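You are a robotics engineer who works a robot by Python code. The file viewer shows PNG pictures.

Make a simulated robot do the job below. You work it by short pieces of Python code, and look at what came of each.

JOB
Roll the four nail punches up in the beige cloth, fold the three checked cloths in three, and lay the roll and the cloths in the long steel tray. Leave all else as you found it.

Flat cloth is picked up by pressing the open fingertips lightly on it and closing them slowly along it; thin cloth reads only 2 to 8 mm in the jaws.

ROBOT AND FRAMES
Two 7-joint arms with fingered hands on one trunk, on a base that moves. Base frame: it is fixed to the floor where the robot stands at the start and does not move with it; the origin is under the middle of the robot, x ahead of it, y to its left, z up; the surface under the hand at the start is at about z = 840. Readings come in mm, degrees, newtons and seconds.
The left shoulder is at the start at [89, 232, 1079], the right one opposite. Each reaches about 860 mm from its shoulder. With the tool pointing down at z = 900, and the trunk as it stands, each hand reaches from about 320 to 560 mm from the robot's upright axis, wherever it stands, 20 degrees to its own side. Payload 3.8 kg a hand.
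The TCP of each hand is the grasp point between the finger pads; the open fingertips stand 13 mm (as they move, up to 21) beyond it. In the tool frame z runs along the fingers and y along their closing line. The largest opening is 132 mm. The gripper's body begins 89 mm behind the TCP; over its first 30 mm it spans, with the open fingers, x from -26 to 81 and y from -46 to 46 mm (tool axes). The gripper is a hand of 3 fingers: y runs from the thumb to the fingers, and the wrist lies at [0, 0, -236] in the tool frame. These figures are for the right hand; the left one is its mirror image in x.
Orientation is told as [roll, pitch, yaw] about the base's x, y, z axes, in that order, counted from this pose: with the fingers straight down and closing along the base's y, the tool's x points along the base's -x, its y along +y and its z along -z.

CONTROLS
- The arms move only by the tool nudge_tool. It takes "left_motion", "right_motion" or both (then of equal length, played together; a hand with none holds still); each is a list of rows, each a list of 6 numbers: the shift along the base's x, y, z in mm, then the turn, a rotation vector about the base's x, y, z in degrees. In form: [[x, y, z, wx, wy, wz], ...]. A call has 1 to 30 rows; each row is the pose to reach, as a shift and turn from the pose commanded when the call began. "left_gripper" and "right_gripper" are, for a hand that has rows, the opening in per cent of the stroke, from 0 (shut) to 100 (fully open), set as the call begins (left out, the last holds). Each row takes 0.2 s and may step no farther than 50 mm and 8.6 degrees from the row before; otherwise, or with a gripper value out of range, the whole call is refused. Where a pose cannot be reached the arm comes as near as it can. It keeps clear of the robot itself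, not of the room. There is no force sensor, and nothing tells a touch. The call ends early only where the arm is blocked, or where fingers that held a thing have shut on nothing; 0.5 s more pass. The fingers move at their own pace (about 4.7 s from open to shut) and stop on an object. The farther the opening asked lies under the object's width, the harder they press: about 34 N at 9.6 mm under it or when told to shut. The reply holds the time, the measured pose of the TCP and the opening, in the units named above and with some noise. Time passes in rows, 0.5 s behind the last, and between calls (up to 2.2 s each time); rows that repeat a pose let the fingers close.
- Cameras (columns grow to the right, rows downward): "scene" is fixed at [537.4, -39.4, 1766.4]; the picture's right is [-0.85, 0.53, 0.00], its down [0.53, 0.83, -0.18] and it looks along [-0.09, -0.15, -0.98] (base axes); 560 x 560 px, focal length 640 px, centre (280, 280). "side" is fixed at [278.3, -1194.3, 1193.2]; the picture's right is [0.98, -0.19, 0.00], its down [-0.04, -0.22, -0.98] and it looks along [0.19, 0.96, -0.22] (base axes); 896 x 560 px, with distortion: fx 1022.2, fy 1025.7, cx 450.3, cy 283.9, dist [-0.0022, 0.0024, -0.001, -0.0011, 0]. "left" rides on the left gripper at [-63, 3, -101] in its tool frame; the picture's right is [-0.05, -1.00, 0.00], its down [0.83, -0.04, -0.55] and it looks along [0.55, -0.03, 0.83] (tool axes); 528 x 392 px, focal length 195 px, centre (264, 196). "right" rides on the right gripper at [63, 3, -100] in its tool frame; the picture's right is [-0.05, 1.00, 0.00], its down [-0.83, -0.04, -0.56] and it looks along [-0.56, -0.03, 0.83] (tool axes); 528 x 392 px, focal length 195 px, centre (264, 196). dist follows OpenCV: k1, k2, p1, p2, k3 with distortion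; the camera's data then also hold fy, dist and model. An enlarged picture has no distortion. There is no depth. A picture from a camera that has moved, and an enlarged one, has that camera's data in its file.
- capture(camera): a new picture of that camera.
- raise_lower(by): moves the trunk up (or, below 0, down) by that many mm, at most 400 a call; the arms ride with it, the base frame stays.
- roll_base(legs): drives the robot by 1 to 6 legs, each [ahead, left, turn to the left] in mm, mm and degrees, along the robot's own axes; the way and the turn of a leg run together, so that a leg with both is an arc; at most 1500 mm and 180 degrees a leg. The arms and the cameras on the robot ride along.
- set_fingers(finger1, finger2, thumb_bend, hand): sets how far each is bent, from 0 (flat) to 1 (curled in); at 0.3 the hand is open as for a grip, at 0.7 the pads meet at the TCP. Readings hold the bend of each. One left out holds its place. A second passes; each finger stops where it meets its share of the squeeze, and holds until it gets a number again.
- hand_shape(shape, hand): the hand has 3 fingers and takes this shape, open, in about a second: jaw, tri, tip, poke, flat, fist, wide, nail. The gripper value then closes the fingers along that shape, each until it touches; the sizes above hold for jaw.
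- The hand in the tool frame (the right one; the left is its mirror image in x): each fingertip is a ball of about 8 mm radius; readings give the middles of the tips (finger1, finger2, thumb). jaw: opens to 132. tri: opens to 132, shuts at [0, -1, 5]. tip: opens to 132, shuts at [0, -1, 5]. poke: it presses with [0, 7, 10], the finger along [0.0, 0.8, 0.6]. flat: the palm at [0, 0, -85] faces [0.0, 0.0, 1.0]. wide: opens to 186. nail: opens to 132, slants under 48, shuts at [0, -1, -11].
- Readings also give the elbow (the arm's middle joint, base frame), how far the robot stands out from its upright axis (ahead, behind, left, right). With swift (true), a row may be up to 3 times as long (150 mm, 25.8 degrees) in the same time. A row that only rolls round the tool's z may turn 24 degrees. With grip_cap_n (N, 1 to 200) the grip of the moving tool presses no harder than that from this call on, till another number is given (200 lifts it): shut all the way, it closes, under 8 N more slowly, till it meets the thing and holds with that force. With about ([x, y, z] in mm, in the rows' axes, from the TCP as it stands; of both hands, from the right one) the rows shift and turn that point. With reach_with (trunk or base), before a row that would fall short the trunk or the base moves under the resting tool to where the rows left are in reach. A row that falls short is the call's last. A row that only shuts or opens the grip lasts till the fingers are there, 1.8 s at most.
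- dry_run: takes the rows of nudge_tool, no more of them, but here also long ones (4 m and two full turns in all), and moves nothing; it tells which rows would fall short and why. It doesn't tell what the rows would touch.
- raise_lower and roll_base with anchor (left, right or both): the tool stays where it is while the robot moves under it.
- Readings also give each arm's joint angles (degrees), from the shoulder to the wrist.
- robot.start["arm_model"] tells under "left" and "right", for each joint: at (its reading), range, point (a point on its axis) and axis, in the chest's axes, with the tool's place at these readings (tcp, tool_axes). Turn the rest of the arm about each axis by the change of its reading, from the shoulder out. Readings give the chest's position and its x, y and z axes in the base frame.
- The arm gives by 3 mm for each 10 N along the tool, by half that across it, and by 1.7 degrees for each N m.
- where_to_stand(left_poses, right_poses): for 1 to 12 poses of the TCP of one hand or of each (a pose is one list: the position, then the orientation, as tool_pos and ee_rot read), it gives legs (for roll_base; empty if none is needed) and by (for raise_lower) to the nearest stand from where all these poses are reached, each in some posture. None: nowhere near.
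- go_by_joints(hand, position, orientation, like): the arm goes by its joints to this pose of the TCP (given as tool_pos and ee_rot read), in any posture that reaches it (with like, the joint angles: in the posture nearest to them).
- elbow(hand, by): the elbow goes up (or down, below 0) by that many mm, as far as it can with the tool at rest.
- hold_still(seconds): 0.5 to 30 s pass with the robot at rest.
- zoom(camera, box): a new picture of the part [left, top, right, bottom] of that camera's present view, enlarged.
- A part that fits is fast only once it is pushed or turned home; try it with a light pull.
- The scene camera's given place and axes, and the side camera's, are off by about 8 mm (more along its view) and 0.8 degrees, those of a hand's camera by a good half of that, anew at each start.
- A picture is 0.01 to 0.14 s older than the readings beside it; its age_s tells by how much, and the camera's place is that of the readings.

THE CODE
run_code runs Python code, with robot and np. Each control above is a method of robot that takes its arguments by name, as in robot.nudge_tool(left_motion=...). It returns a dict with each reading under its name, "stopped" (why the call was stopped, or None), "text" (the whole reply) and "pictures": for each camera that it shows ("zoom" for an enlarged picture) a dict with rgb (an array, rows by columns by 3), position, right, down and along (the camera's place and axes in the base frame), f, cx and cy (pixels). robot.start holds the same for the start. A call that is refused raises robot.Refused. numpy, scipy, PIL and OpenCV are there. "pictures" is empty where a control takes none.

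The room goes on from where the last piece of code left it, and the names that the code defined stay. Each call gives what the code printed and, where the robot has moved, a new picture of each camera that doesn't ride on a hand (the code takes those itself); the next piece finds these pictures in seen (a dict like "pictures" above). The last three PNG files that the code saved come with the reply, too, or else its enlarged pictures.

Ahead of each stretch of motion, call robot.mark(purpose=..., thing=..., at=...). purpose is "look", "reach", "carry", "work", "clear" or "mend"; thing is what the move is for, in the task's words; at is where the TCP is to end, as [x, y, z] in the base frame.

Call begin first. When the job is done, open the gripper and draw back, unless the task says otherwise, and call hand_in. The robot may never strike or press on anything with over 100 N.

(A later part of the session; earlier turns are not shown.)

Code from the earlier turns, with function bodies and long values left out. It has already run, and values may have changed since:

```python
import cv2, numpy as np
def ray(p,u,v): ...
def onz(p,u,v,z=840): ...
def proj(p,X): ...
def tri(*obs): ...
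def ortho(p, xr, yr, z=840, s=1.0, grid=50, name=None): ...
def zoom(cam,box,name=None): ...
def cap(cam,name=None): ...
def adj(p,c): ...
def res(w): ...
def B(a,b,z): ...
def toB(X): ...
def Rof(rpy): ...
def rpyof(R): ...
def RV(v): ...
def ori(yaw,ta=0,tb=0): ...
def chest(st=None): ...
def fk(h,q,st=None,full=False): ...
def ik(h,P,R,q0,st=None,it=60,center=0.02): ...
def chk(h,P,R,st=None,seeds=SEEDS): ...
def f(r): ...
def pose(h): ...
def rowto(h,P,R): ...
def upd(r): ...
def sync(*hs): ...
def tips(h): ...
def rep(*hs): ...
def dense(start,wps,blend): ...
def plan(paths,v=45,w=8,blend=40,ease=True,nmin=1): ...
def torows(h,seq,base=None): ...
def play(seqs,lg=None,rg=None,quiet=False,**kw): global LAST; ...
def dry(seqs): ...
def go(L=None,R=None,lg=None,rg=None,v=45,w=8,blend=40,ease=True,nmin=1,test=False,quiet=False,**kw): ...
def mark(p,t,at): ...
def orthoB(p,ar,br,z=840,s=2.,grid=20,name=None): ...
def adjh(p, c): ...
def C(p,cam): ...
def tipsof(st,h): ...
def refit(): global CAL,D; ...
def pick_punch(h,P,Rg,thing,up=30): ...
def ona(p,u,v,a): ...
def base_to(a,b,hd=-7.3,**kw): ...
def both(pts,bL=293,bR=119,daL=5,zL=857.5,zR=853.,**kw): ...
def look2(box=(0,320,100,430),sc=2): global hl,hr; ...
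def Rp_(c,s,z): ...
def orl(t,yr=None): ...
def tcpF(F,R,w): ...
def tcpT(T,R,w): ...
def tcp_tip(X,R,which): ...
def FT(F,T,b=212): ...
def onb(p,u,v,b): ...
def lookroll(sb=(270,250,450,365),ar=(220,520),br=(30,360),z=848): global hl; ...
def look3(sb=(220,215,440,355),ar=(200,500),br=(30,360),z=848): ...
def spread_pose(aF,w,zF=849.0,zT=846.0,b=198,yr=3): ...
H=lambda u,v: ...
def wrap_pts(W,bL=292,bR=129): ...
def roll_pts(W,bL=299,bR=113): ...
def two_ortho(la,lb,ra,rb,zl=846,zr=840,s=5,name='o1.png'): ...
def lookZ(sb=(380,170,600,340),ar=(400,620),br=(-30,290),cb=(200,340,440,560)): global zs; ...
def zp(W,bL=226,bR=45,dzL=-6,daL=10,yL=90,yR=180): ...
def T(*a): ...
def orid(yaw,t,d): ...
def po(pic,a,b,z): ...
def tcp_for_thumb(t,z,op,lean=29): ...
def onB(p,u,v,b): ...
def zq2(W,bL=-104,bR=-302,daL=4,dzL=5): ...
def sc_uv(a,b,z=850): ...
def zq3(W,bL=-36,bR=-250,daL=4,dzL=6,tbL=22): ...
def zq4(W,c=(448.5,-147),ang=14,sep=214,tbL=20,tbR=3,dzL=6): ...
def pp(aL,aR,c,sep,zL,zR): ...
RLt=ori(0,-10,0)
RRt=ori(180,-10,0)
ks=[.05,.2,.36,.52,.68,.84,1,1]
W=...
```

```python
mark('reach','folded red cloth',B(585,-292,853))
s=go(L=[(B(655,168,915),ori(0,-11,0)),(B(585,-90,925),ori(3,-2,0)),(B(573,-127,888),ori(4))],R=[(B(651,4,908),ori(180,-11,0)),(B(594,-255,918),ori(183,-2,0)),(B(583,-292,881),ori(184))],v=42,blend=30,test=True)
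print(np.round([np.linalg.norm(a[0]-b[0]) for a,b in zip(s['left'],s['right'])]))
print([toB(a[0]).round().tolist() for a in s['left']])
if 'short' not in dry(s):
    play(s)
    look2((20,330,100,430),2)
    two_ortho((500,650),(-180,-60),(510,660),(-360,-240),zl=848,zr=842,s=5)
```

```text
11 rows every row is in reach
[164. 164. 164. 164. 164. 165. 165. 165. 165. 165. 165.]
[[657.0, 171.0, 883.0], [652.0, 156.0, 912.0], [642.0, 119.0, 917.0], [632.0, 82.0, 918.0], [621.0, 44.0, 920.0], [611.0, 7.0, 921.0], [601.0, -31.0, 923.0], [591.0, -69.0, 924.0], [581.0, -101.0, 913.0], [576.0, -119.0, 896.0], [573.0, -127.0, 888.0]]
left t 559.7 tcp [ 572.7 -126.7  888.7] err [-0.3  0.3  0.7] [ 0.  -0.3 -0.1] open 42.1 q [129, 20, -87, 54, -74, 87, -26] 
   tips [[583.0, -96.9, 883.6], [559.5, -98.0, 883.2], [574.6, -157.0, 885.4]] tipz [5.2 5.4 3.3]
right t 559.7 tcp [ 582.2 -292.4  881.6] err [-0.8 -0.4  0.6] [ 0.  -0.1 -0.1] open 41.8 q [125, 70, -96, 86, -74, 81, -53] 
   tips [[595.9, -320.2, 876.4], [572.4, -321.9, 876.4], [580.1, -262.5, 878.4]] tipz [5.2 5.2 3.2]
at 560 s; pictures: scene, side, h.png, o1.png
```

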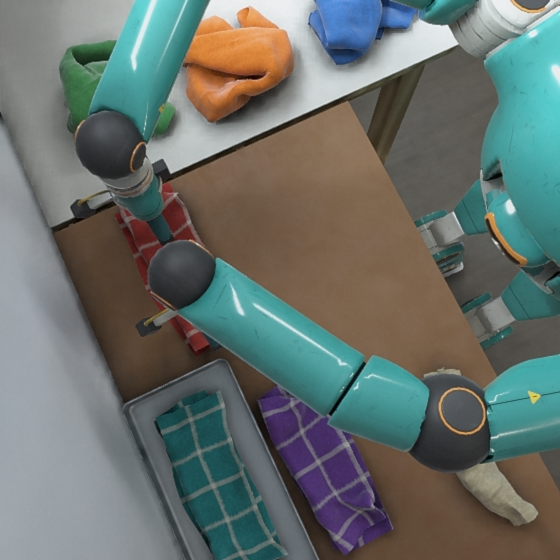

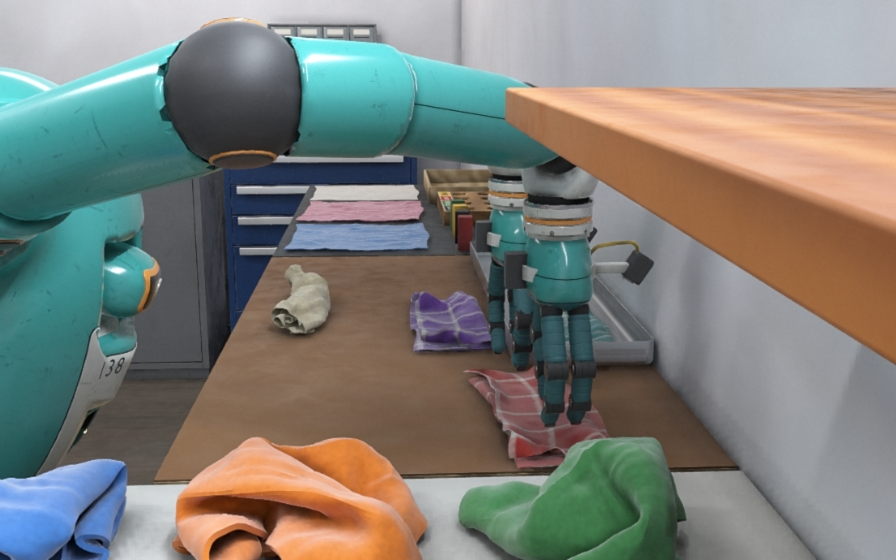

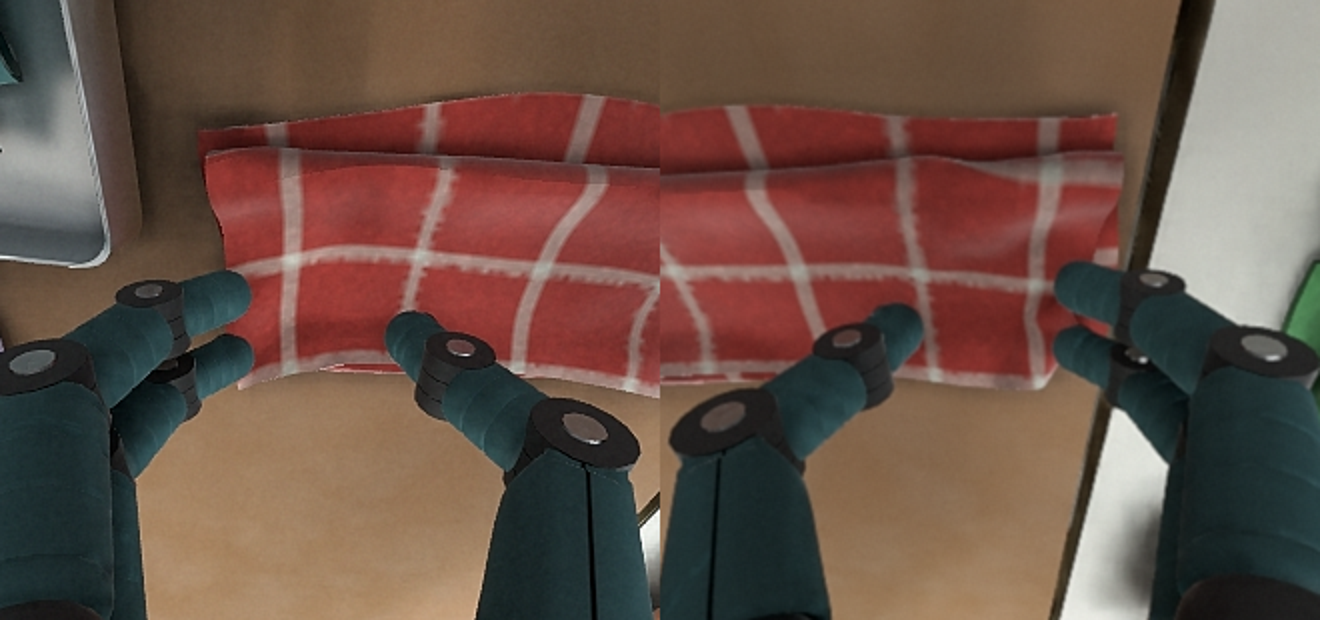

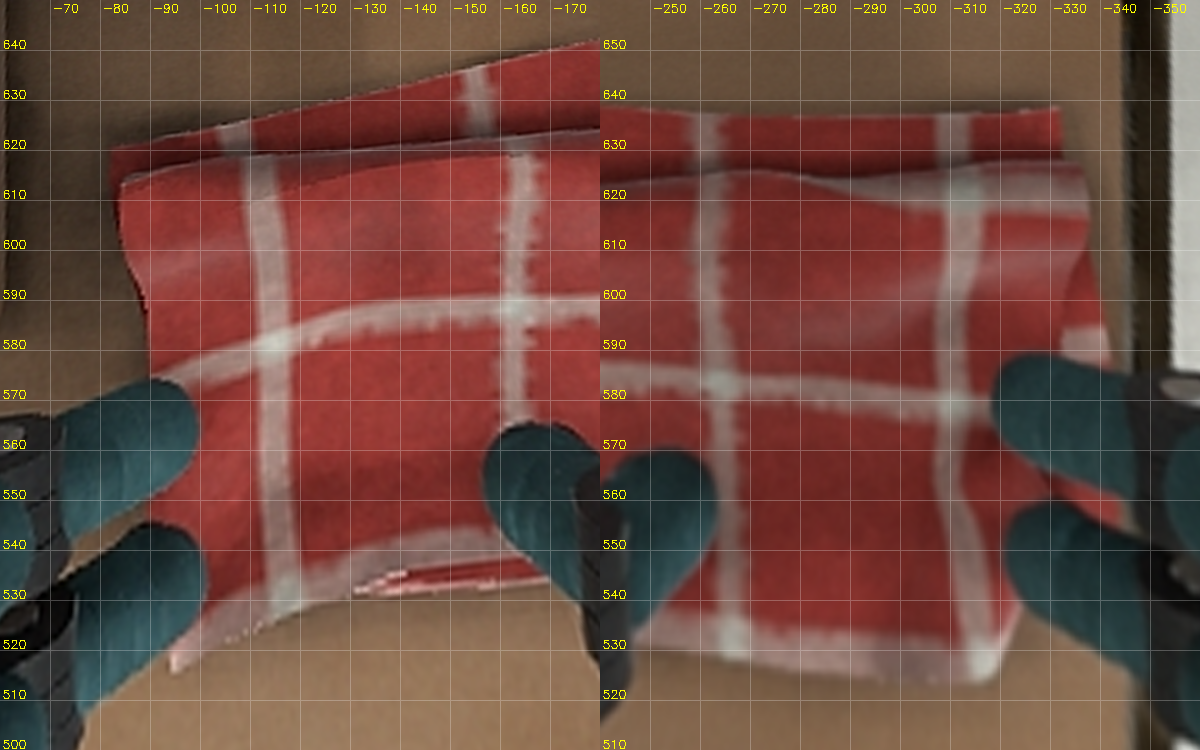

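```python
ang=4;v=np.array([-np.sin(np.radians(ang)),np.cos(np.radians(ang))])
cL=np.array([575.,-131]);cR=np.array([585.,-292]);RLg=ori(ang);RRg=ori(180+ang)
go(L=[(B(*cL,875),RLg),(B(*cL,858.5),RLg)],R=[(B(*cR,868),RRg),(B(*cR,850),RRg)],v=14,blend=8)
```

```text
left t 561.0 tcp [ 574.7 -130.7  860.8] err [-0.3  0.3  2.3] [ 0.1 -0.4 -0.2] open 42.7 q [127, 18, -88, 53, -76, 85, -26] 
   tips [[585.0, -101.0, 855.7], [560.7, -102.4, 855.8], [576.5, -161.1, 857.4]] tipz [5.2 5.  3.3]
right t 561.0 tcp [ 585.1 -292.7  853.6] err [ 0.1 -0.7  3.6] [-0.2 -0.2 -0.1] open 42.2 q [122, 68, -96, 86, -75, 78, -53] 
   tips [[598.9, -320.6, 848.5], [575.3, -322.3, 848.5], [583.1, -262.8, 850.3]] tipz [5.2 5.2 3.2]
at 561 s; pictures: scene, side
```

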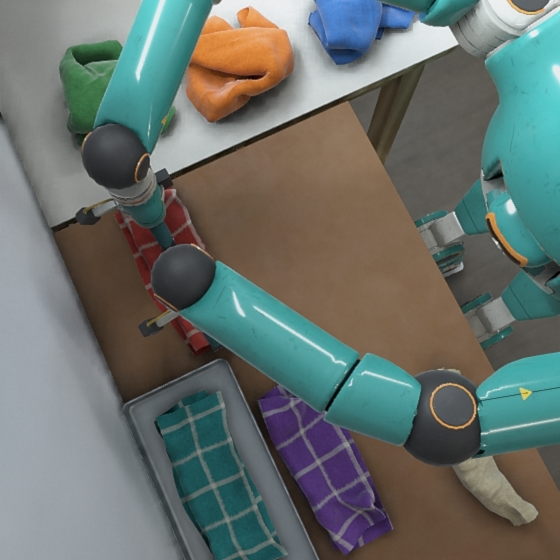

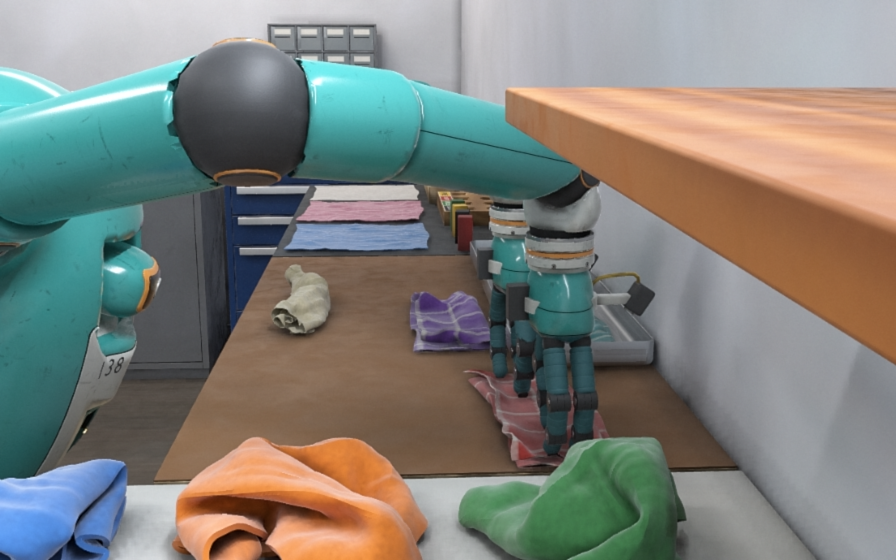

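```python
mark('work','folded red cloth',B(*(cR+v*17),850))
ks=[.2,.36,.52,.68,.84,1,1,1]
play({'left':[(B(*(cL-v*16.5*k),857.8+.6*k),ori(ang,0,-1.6*(1.1-k))) for k in ks],'right':[(B(*(cR+v*16.5*k),850.2+.6*k),ori(180+ang,0,1.6*(1.1-k))) for k in ks]},lg=0,rg=0,grip_cap_n=22)
look2((60,330,120,410),2)
zs=C(zoom('side',(460,340,640,470),'z1.png'),'side')
```

```text
left t 563.1 tcp [ 575.2 -147.2  861.7] err [-1.   0.2  3.3] [-0.  -0.3 -0. ] open 2.8 q [128, 14, -88, 47, -75, 86, -27] 
   tips [[585.9, -132.9, 856.3], [563.6, -139.8, 855.5], [575.7, -159.8, 856.1]] tipz [5.5 6.2 5.6]
right t 563.1 tcp [ 583.9 -275.8  854.5] err [ 0.  -0.3  3.7] [-0.  -0.   0.2] open 0.6 q [122, 67, -96, 86, -75, 78, -51] 
   tips [[596.8, -285.5, 848.6], [572.9, -289.3, 849.1], [582.9, -264.8, 849.4]] tipz [5.9 5.4 5.1]
at 564 s; pictures: scene, side, h.png, z1.png
```

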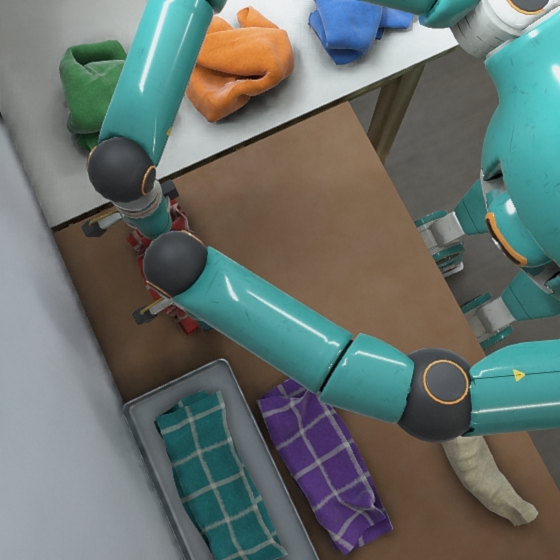

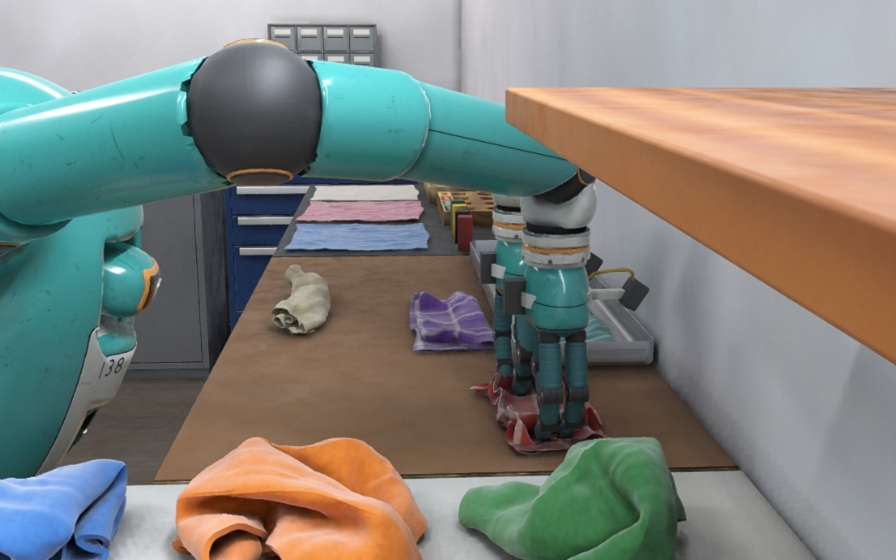

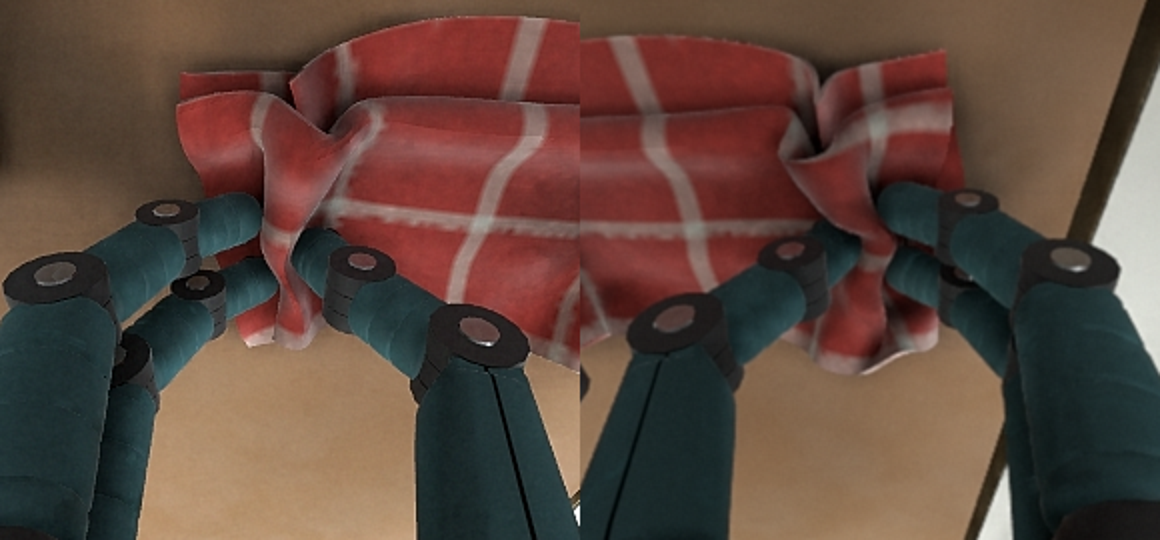

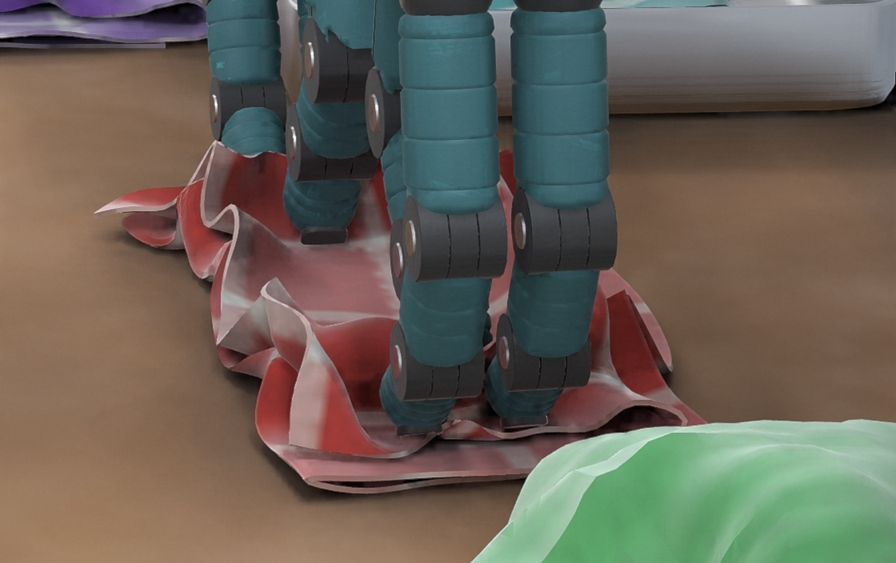

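```python
mark('carry','folded red cloth',B(655,25,865))
pL=np.array([576,-147.4]);pR=np.array([584,-275.8])
go(L=[(B(*pL,877),RLg),(B(*(pL+[10,8]),935),ori(2))],R=[(B(*pR,870),RRg),(B(*(pR+[2,7]),928),ori(182))],v=18,blend=15)
look2((20,330,100,430),2)
zs=C(zoom('side',(460,280,640,440),'z1.png'),'side')
```

```text
left t 565.4 tcp [ 584.7 -141.1  934.8] err [-1.3 -1.7 -0.2] [-0.4  0.1 -0.1] open 2.4 q [133, 14, -85, 40, -73, 93, -34] 
   tips [[596.0, -132.0, 930.5], [572.7, -135.5, 930.0], [585.1, -149.9, 931.2]] tipz [4.2 4.8 3.7]
right t 565.4 tcp [ 585.5 -267.5  928.7] err [-0.5  1.3  0.7] [0.4 0.  0.2] open 0.1 q [129, 67, -94, 83, -71, 86, -50] 
   tips [[597.5, -275.5, 924.0], [573.3, -279.0, 923.3], [585.2, -262.0, 925.9]] tipz [4.6 5.3 2.8]
at 566 s; pictures: scene, side, h.png, z1.png
```

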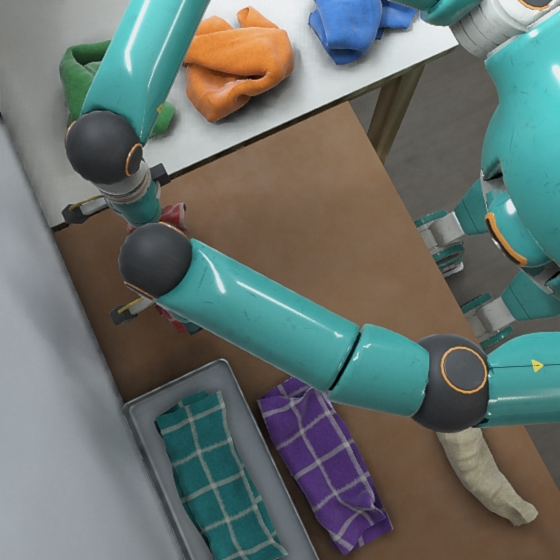

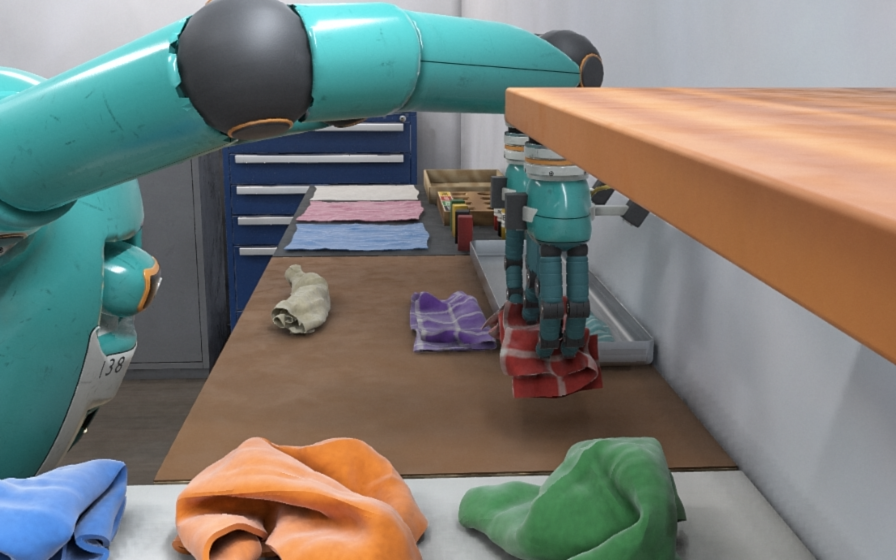

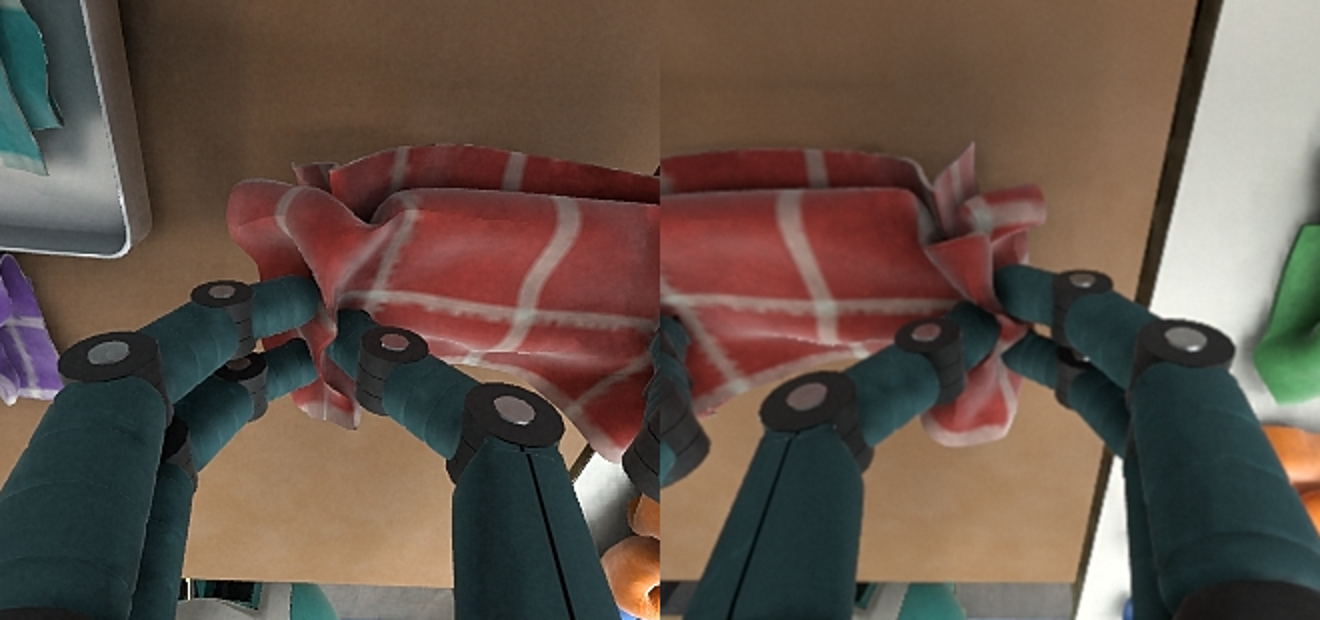

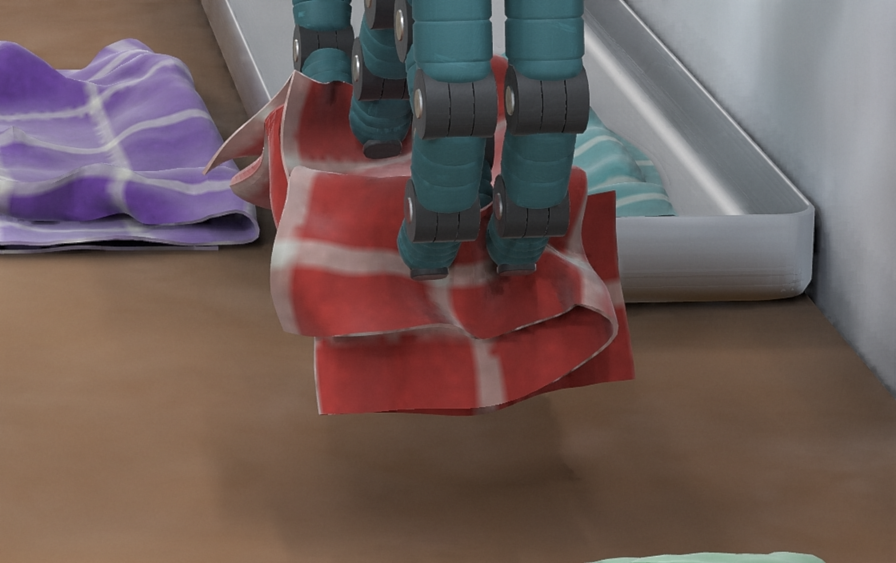

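```python
s=plan({'left':[(B(628,20,950),ori(1,-8,0)),(B(660,128,928),ori(0,-13,0))],'right':[(B(624,-106,943),ori(181,-8,0)),(B(656,2,914),ori(180,-13,0))]},35,8,40,True,1)
RLt=ori(0,-13,0);RRt=ori(180,-13,0)
Wl=[(659,132,919),(659,139,910),(658,146,901),(658,151,892),(658,148,884),(658,146,877),(658,148,872),(658,152,869)]
Wr=[(655,6,902),(655,13,893),(654,20,885),(654,26,877),(654,28,871),(654,28,866),(654,27,863),(654,26,861.5)]
s['left']+=[(B(*w),RLt) for w in Wl];s['right']+=[(B(*w),RRt) for w in Wr]
print(np.round([np.linalg.norm(a[0]-b[0]) for a,b in zip(s['left'],s['right'])]))
d=dry(s);print(d)
if 'short' not in d:
    play(s)
    look2((40,330,100,430),2)
    zs=C(zoom('side',(490,250,660,375),'z1.png'),'side')
```

```text
[129. 129. 128. 127. 127. 126. 126. 127. 127. 127. 127. 127. 127. 126. 121. 119. 121. 126.]
every row is in reach
left t 569.6 tcp [657.2 150.9 870.5] err [-0.8 -1.1  1.5] [-0.1  0.1 -0.2] open 2.1 q [122, 59, -91, 79, -85, 73, -44] 
   tips [[669.5, 159.6, 869.0], [646.8, 157.0, 863.2], [658.2, 142.1, 867.0]] tipz [4.2 4.8 3.7]
right t 569.6 tcp [652.9  27.1 863.5] err [-1.1  1.1  2. ] [-0.   0.   0.1] open 0.0 q [128, 19, -94, 48, -80, 75, -34] 
   tips [[665.3, 18.6, 861.6], [641.7, 17.2, 857.0], [652.9, 31.4, 860.2]] tipz [4.6 3.8 3.2]
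at 570 s; pictures: scene, side, h.png, z1.png
```

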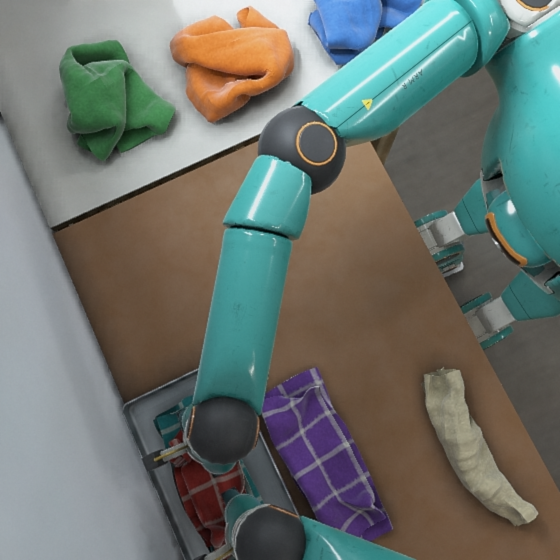

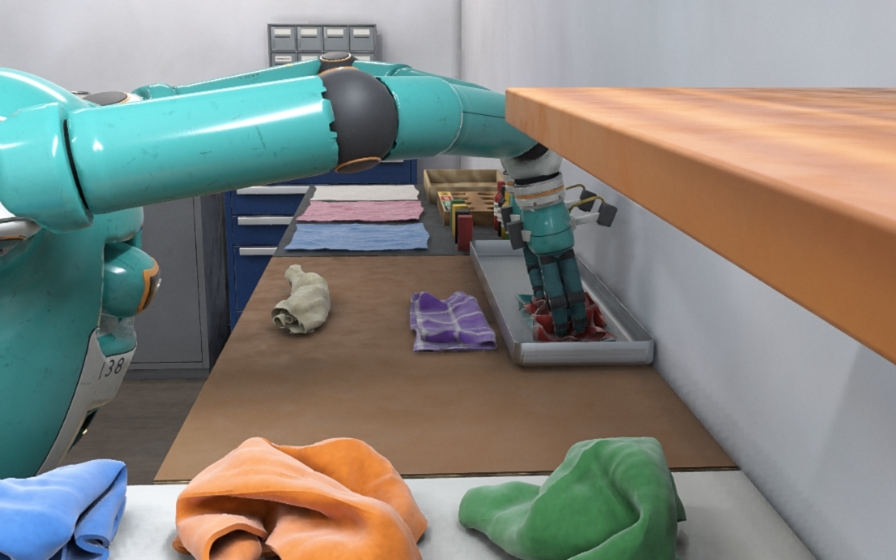

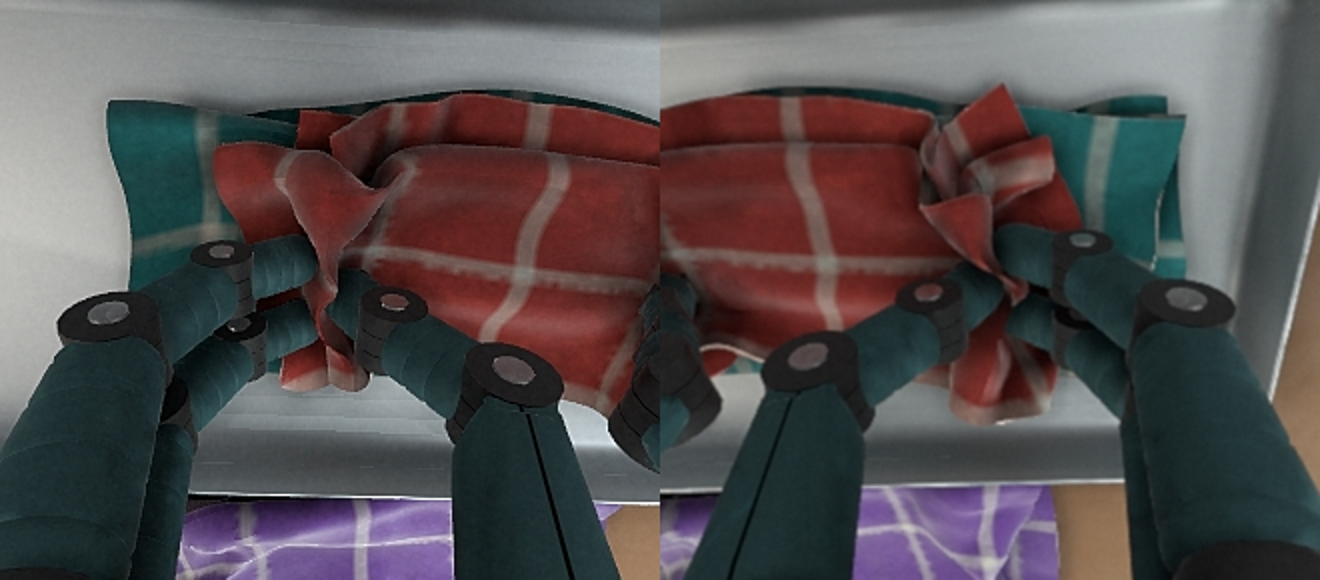

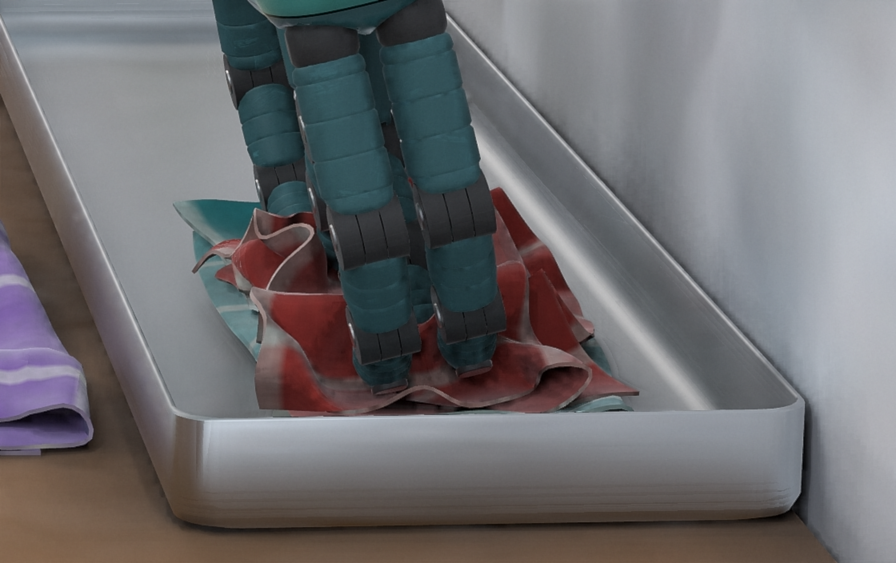

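```python
mark('clear','folded red cloth',B(654,7,861))
ks=[.05,.2,.36,.52,.68,.84,1,1]
W=[((B(658,152+19*k,868),ori(0,-13+3*min(1,2*k+.3),0)),(B(654,26-19*k,861),ori(180,-13+3*min(1,2*k+.3),0))) for k in ks]
play({'left':[w[0] for w in W],'right':[w[1] for w in W]},lg=42,rg=42)
look2((40,330,100,430),2)
zs=C(zoom('side',(490,250,660,375),'z1.png'),'side')
```

```text
left t 571.5 tcp [657.8 170.4 869.4] err [-0.2 -0.6  1.4] [-0.2 -0.1  0.3] open 41.4 q [121, 60, -91, 75, -83, 75, -48] 
   tips [[669.6, 198.4, 866.6], [646.8, 199.6, 862.1], [659.1, 140.8, 865.9]] tipz [4.8 5.2 3.7]
right t 571.5 tcp [653.8   6.5 861.7] err [-0.2 -0.5  0.7] [ 0.  -0.1  0.2] open 41.7 q [127, 21, -94, 47, -79, 77, -38] 
   tips [[666.9, -22.8, 860.1], [643.5, -23.1, 854.2], [654.9, 36.8, 857.2]] tipz [3.9 5.6 4.6]
at 572 s; pictures: scene, side, h.png, z1.png
```

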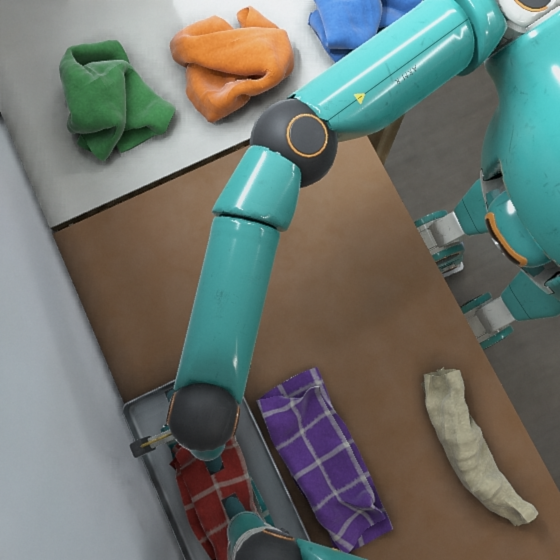

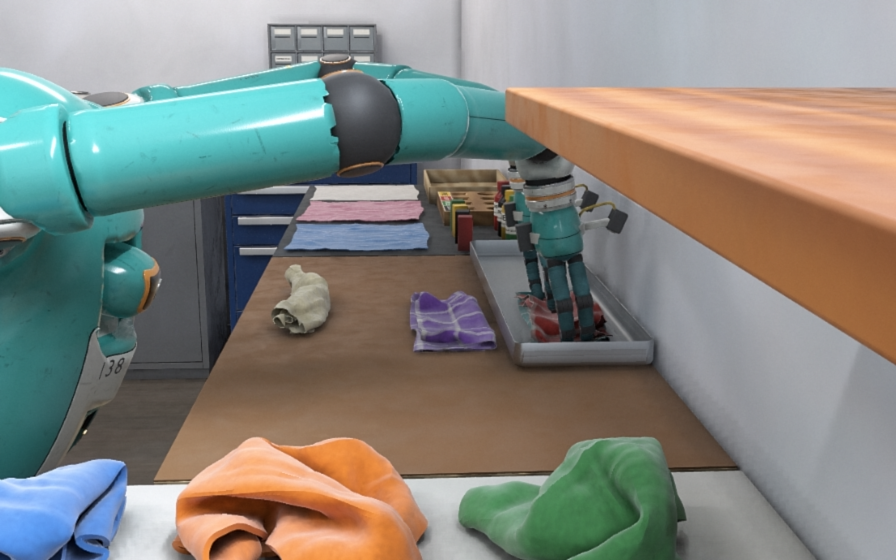

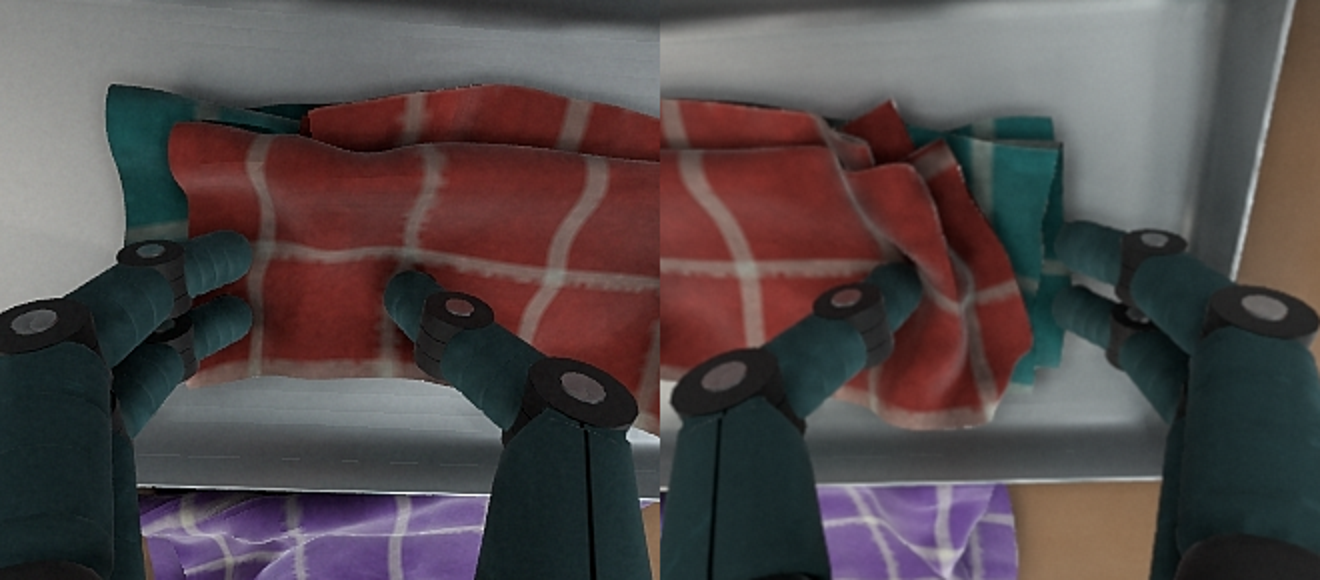

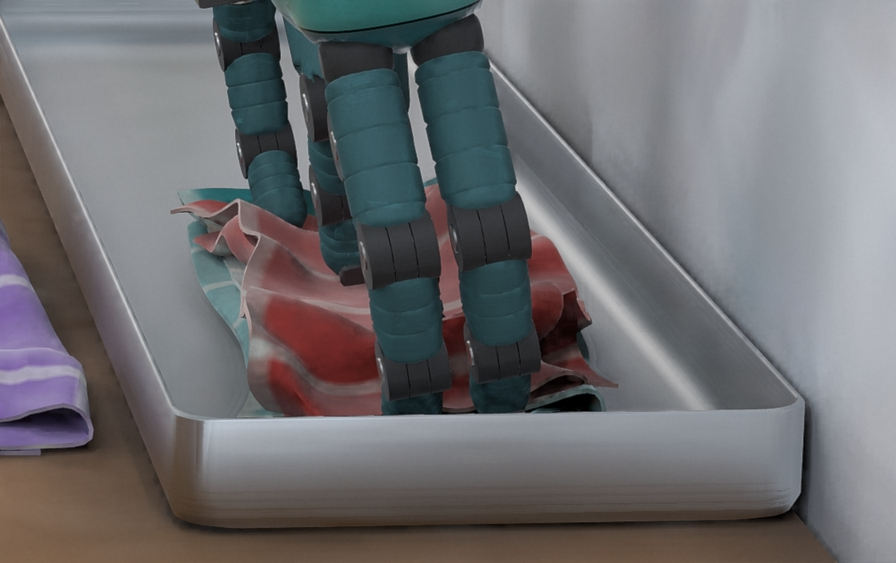

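```python
zl=C(zoom('left',(130,50,330,250),'z.png'),'left')
zr=C(zoom('right',(170,60,370,280),'z2.png'),'right')
two_ortho((590,730),(100,240),(590,730),(-50,90),zl=856,zr=849,s=4.5)
```

```text
at 572 s; pictures: z.png, z2.png, o1.png
```

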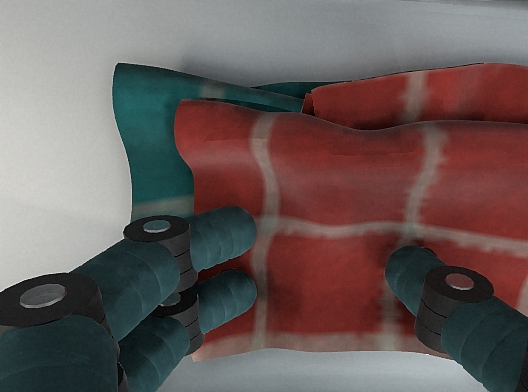

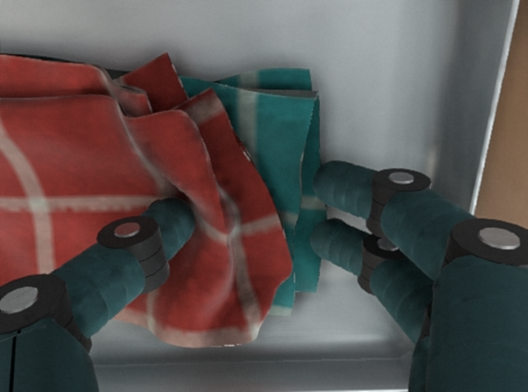

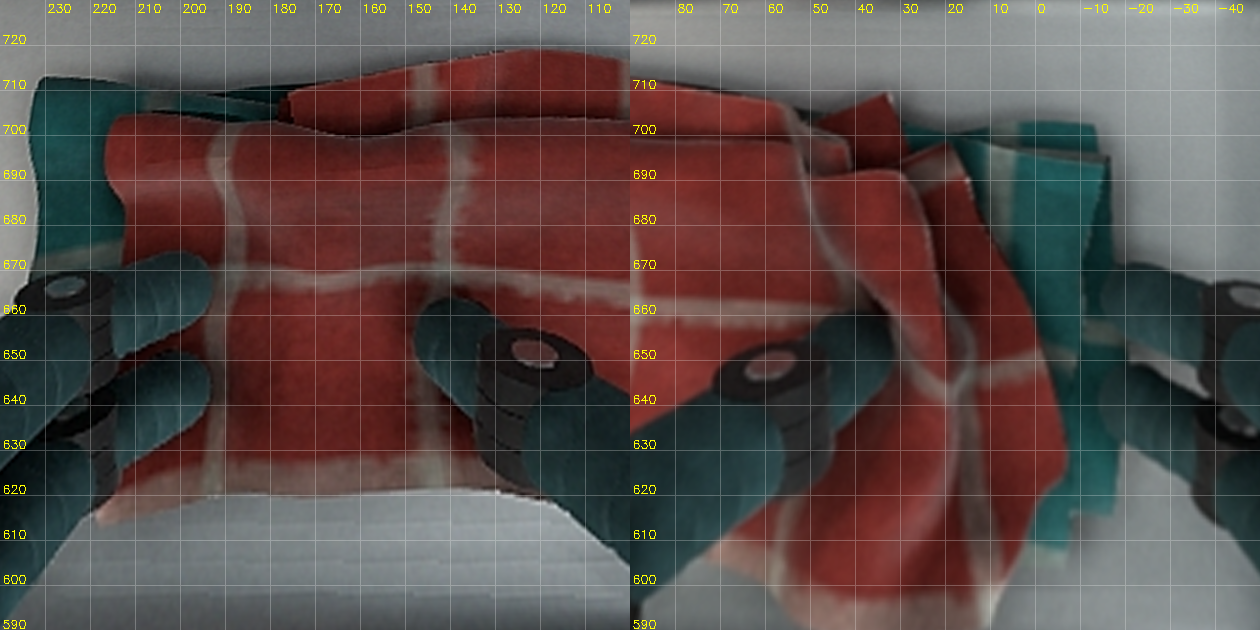

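```python
mark('mend','folded red cloth',B(654,27,860))
Rr=ori(180,-10,0)
play({'right':[(B(654,8,868),Rr),(B(654,12,871),Rr),(B(654,16,871),Rr),(B(654,19,870),Rr),(B(654,20,865),Rr),(B(654,20,860),Rr)]},rg=18)
zr=C(zoom('right',(170,80,370,280),'z2.png'),'right')
```

```text
right t 573.2 tcp [654.1  19.9 861.3] err [ 0.1 -0.1  1.3] [ 0.  -0.1  0.2] open 17.3 q [127, 18, -93, 43, -78, 78, -38] 
   tips [[666.8, 3.1, 857.4], [643.3, 4.3, 854.0], [655.0, 37.2, 857.4]] tipz [6.1 5.3 4. ]
at 573 s; pictures: scene, side, z2.png
```

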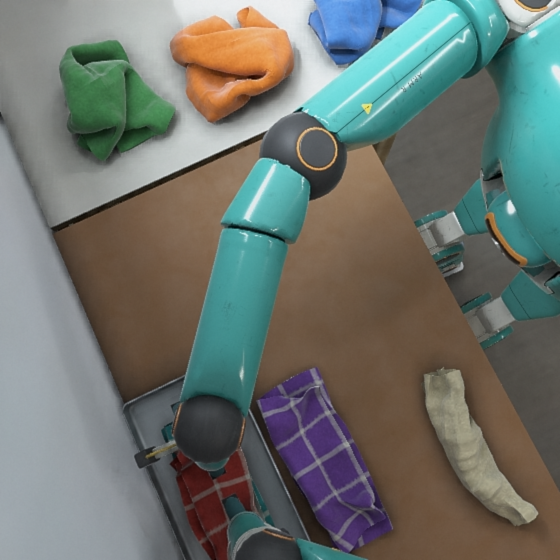

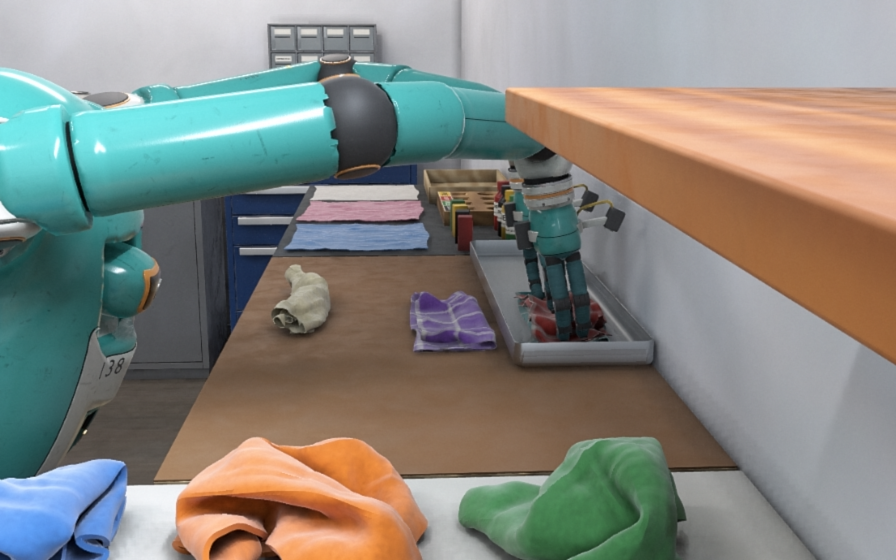

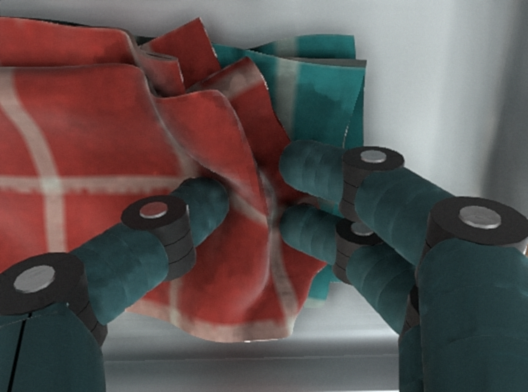

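```python
play({'right':[(B(654,22,860),Rr),(B(654,25,860.3),Rr),(B(654,27,860.6),Rr),(B(654,27,861),Rr)]},rg=0,grip_cap_n=22)
RLo=ori(0,-10,15)
go(L=[(B(658,171,884),ori(0,-10,4)),(B(659,186,890),RLo)],R=[(B(654,27,876),Rr),(B(654,8,888),Rr)],v=10,blend=10)
look2((40,330,100,430),2)
zs=C(zoom('side',(490,250,660,375),'z1.png'),'side')
```

```text
right t 574.7 tcp [653.8  26.9 862.6] err [-0.2 -0.1  1.6] [-0.  -0.   0.2] open 0.0 q [128, 16, -93, 40, -78, 78, -39] 
   tips [[667.5, 20.8, 857.6], [643.7, 20.2, 854.1], [653.8, 35.7, 856.1]] tipz [7.3 6.6 6.4]
left t 576.6 tcp [658.8 186.4 891. ] err [-0.2  0.4  1. ] [-0.  -0.3  0.1] open 41.4 q [116, 67, -83, 74, -72, 71, -59] 
   tips [[671.4, 212.6, 880.6], [648.1, 213.0, 876.3], [659.2, 156.9, 895.2]] tipz [5.4 5.2 3.7]
right t 576.6 tcp [654.    7.4 888.9] err [-0.  -0.6  0.9] [ 0.  -0.1  0.2] open 0.0 q [129, 21, -92, 46, -78, 80, -38] 
   tips [[666.4, 0.2, 885.2], [642.8, 1.6, 880.9], [654.5, 13.0, 884.4]] tipz [5.8 5.9 4.5]
at 577 s; pictures: scene, side, h.png, z1.png
```

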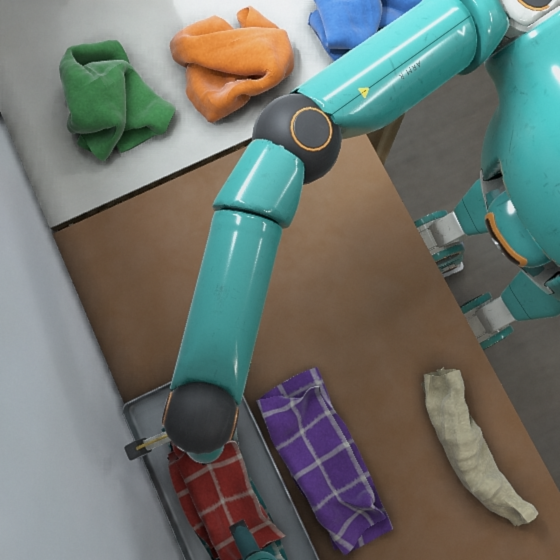

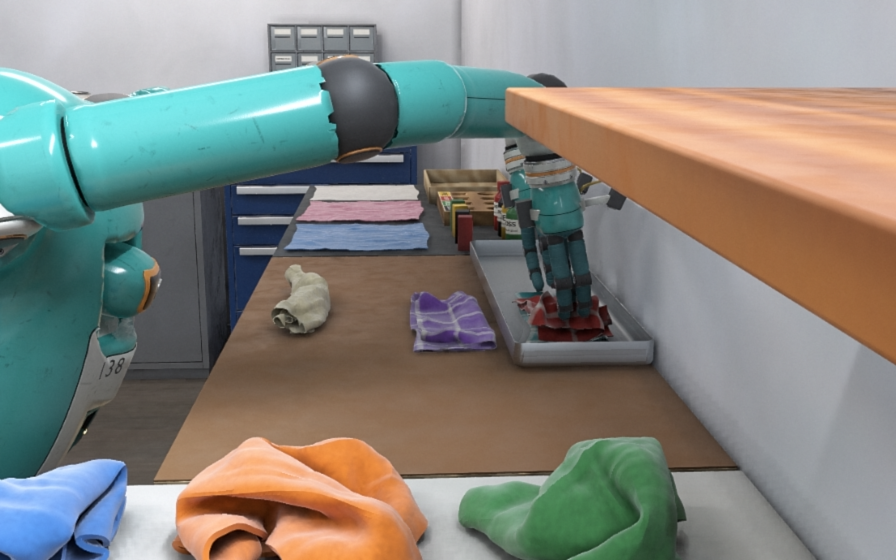

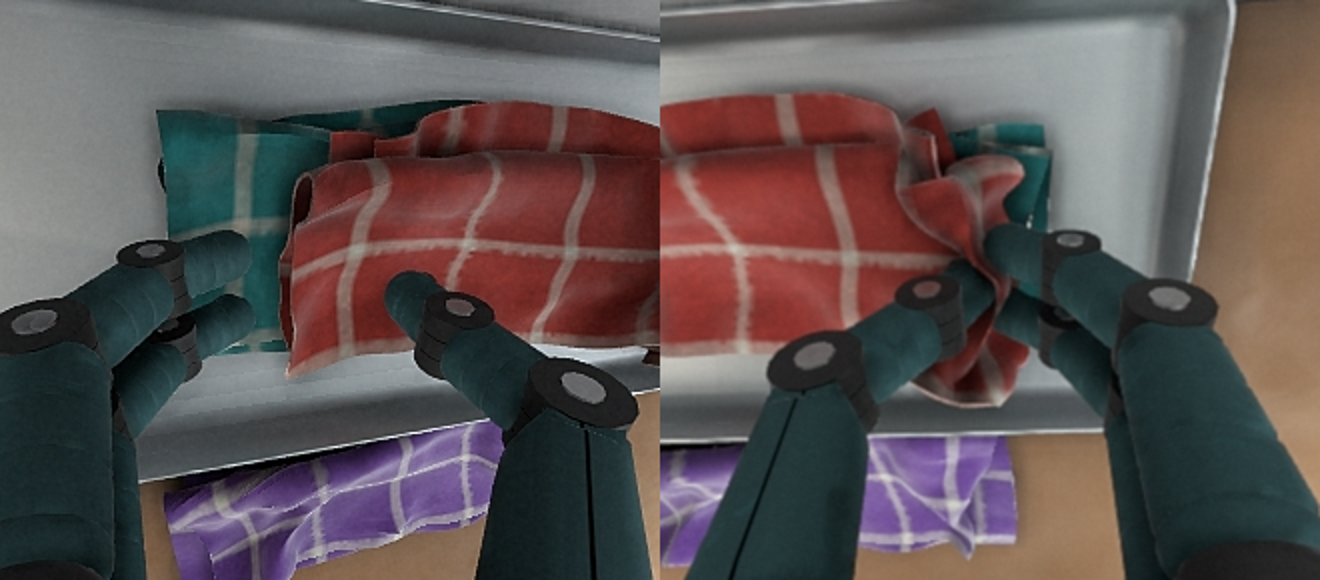

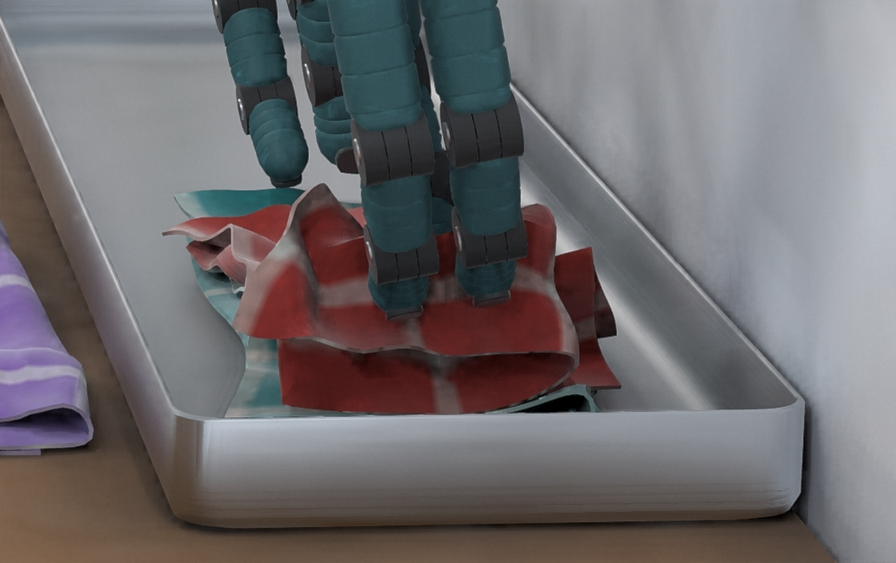

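```python
zl=C(zoom('left',(170,60,390,240),'z.png'),'left')
two_ortho((590,730),(100,250),(590,730),(-50,100),zl=854,zr=849,s=4.2)
```

```text
at 577 s; pictures: z.png, o1.png
```

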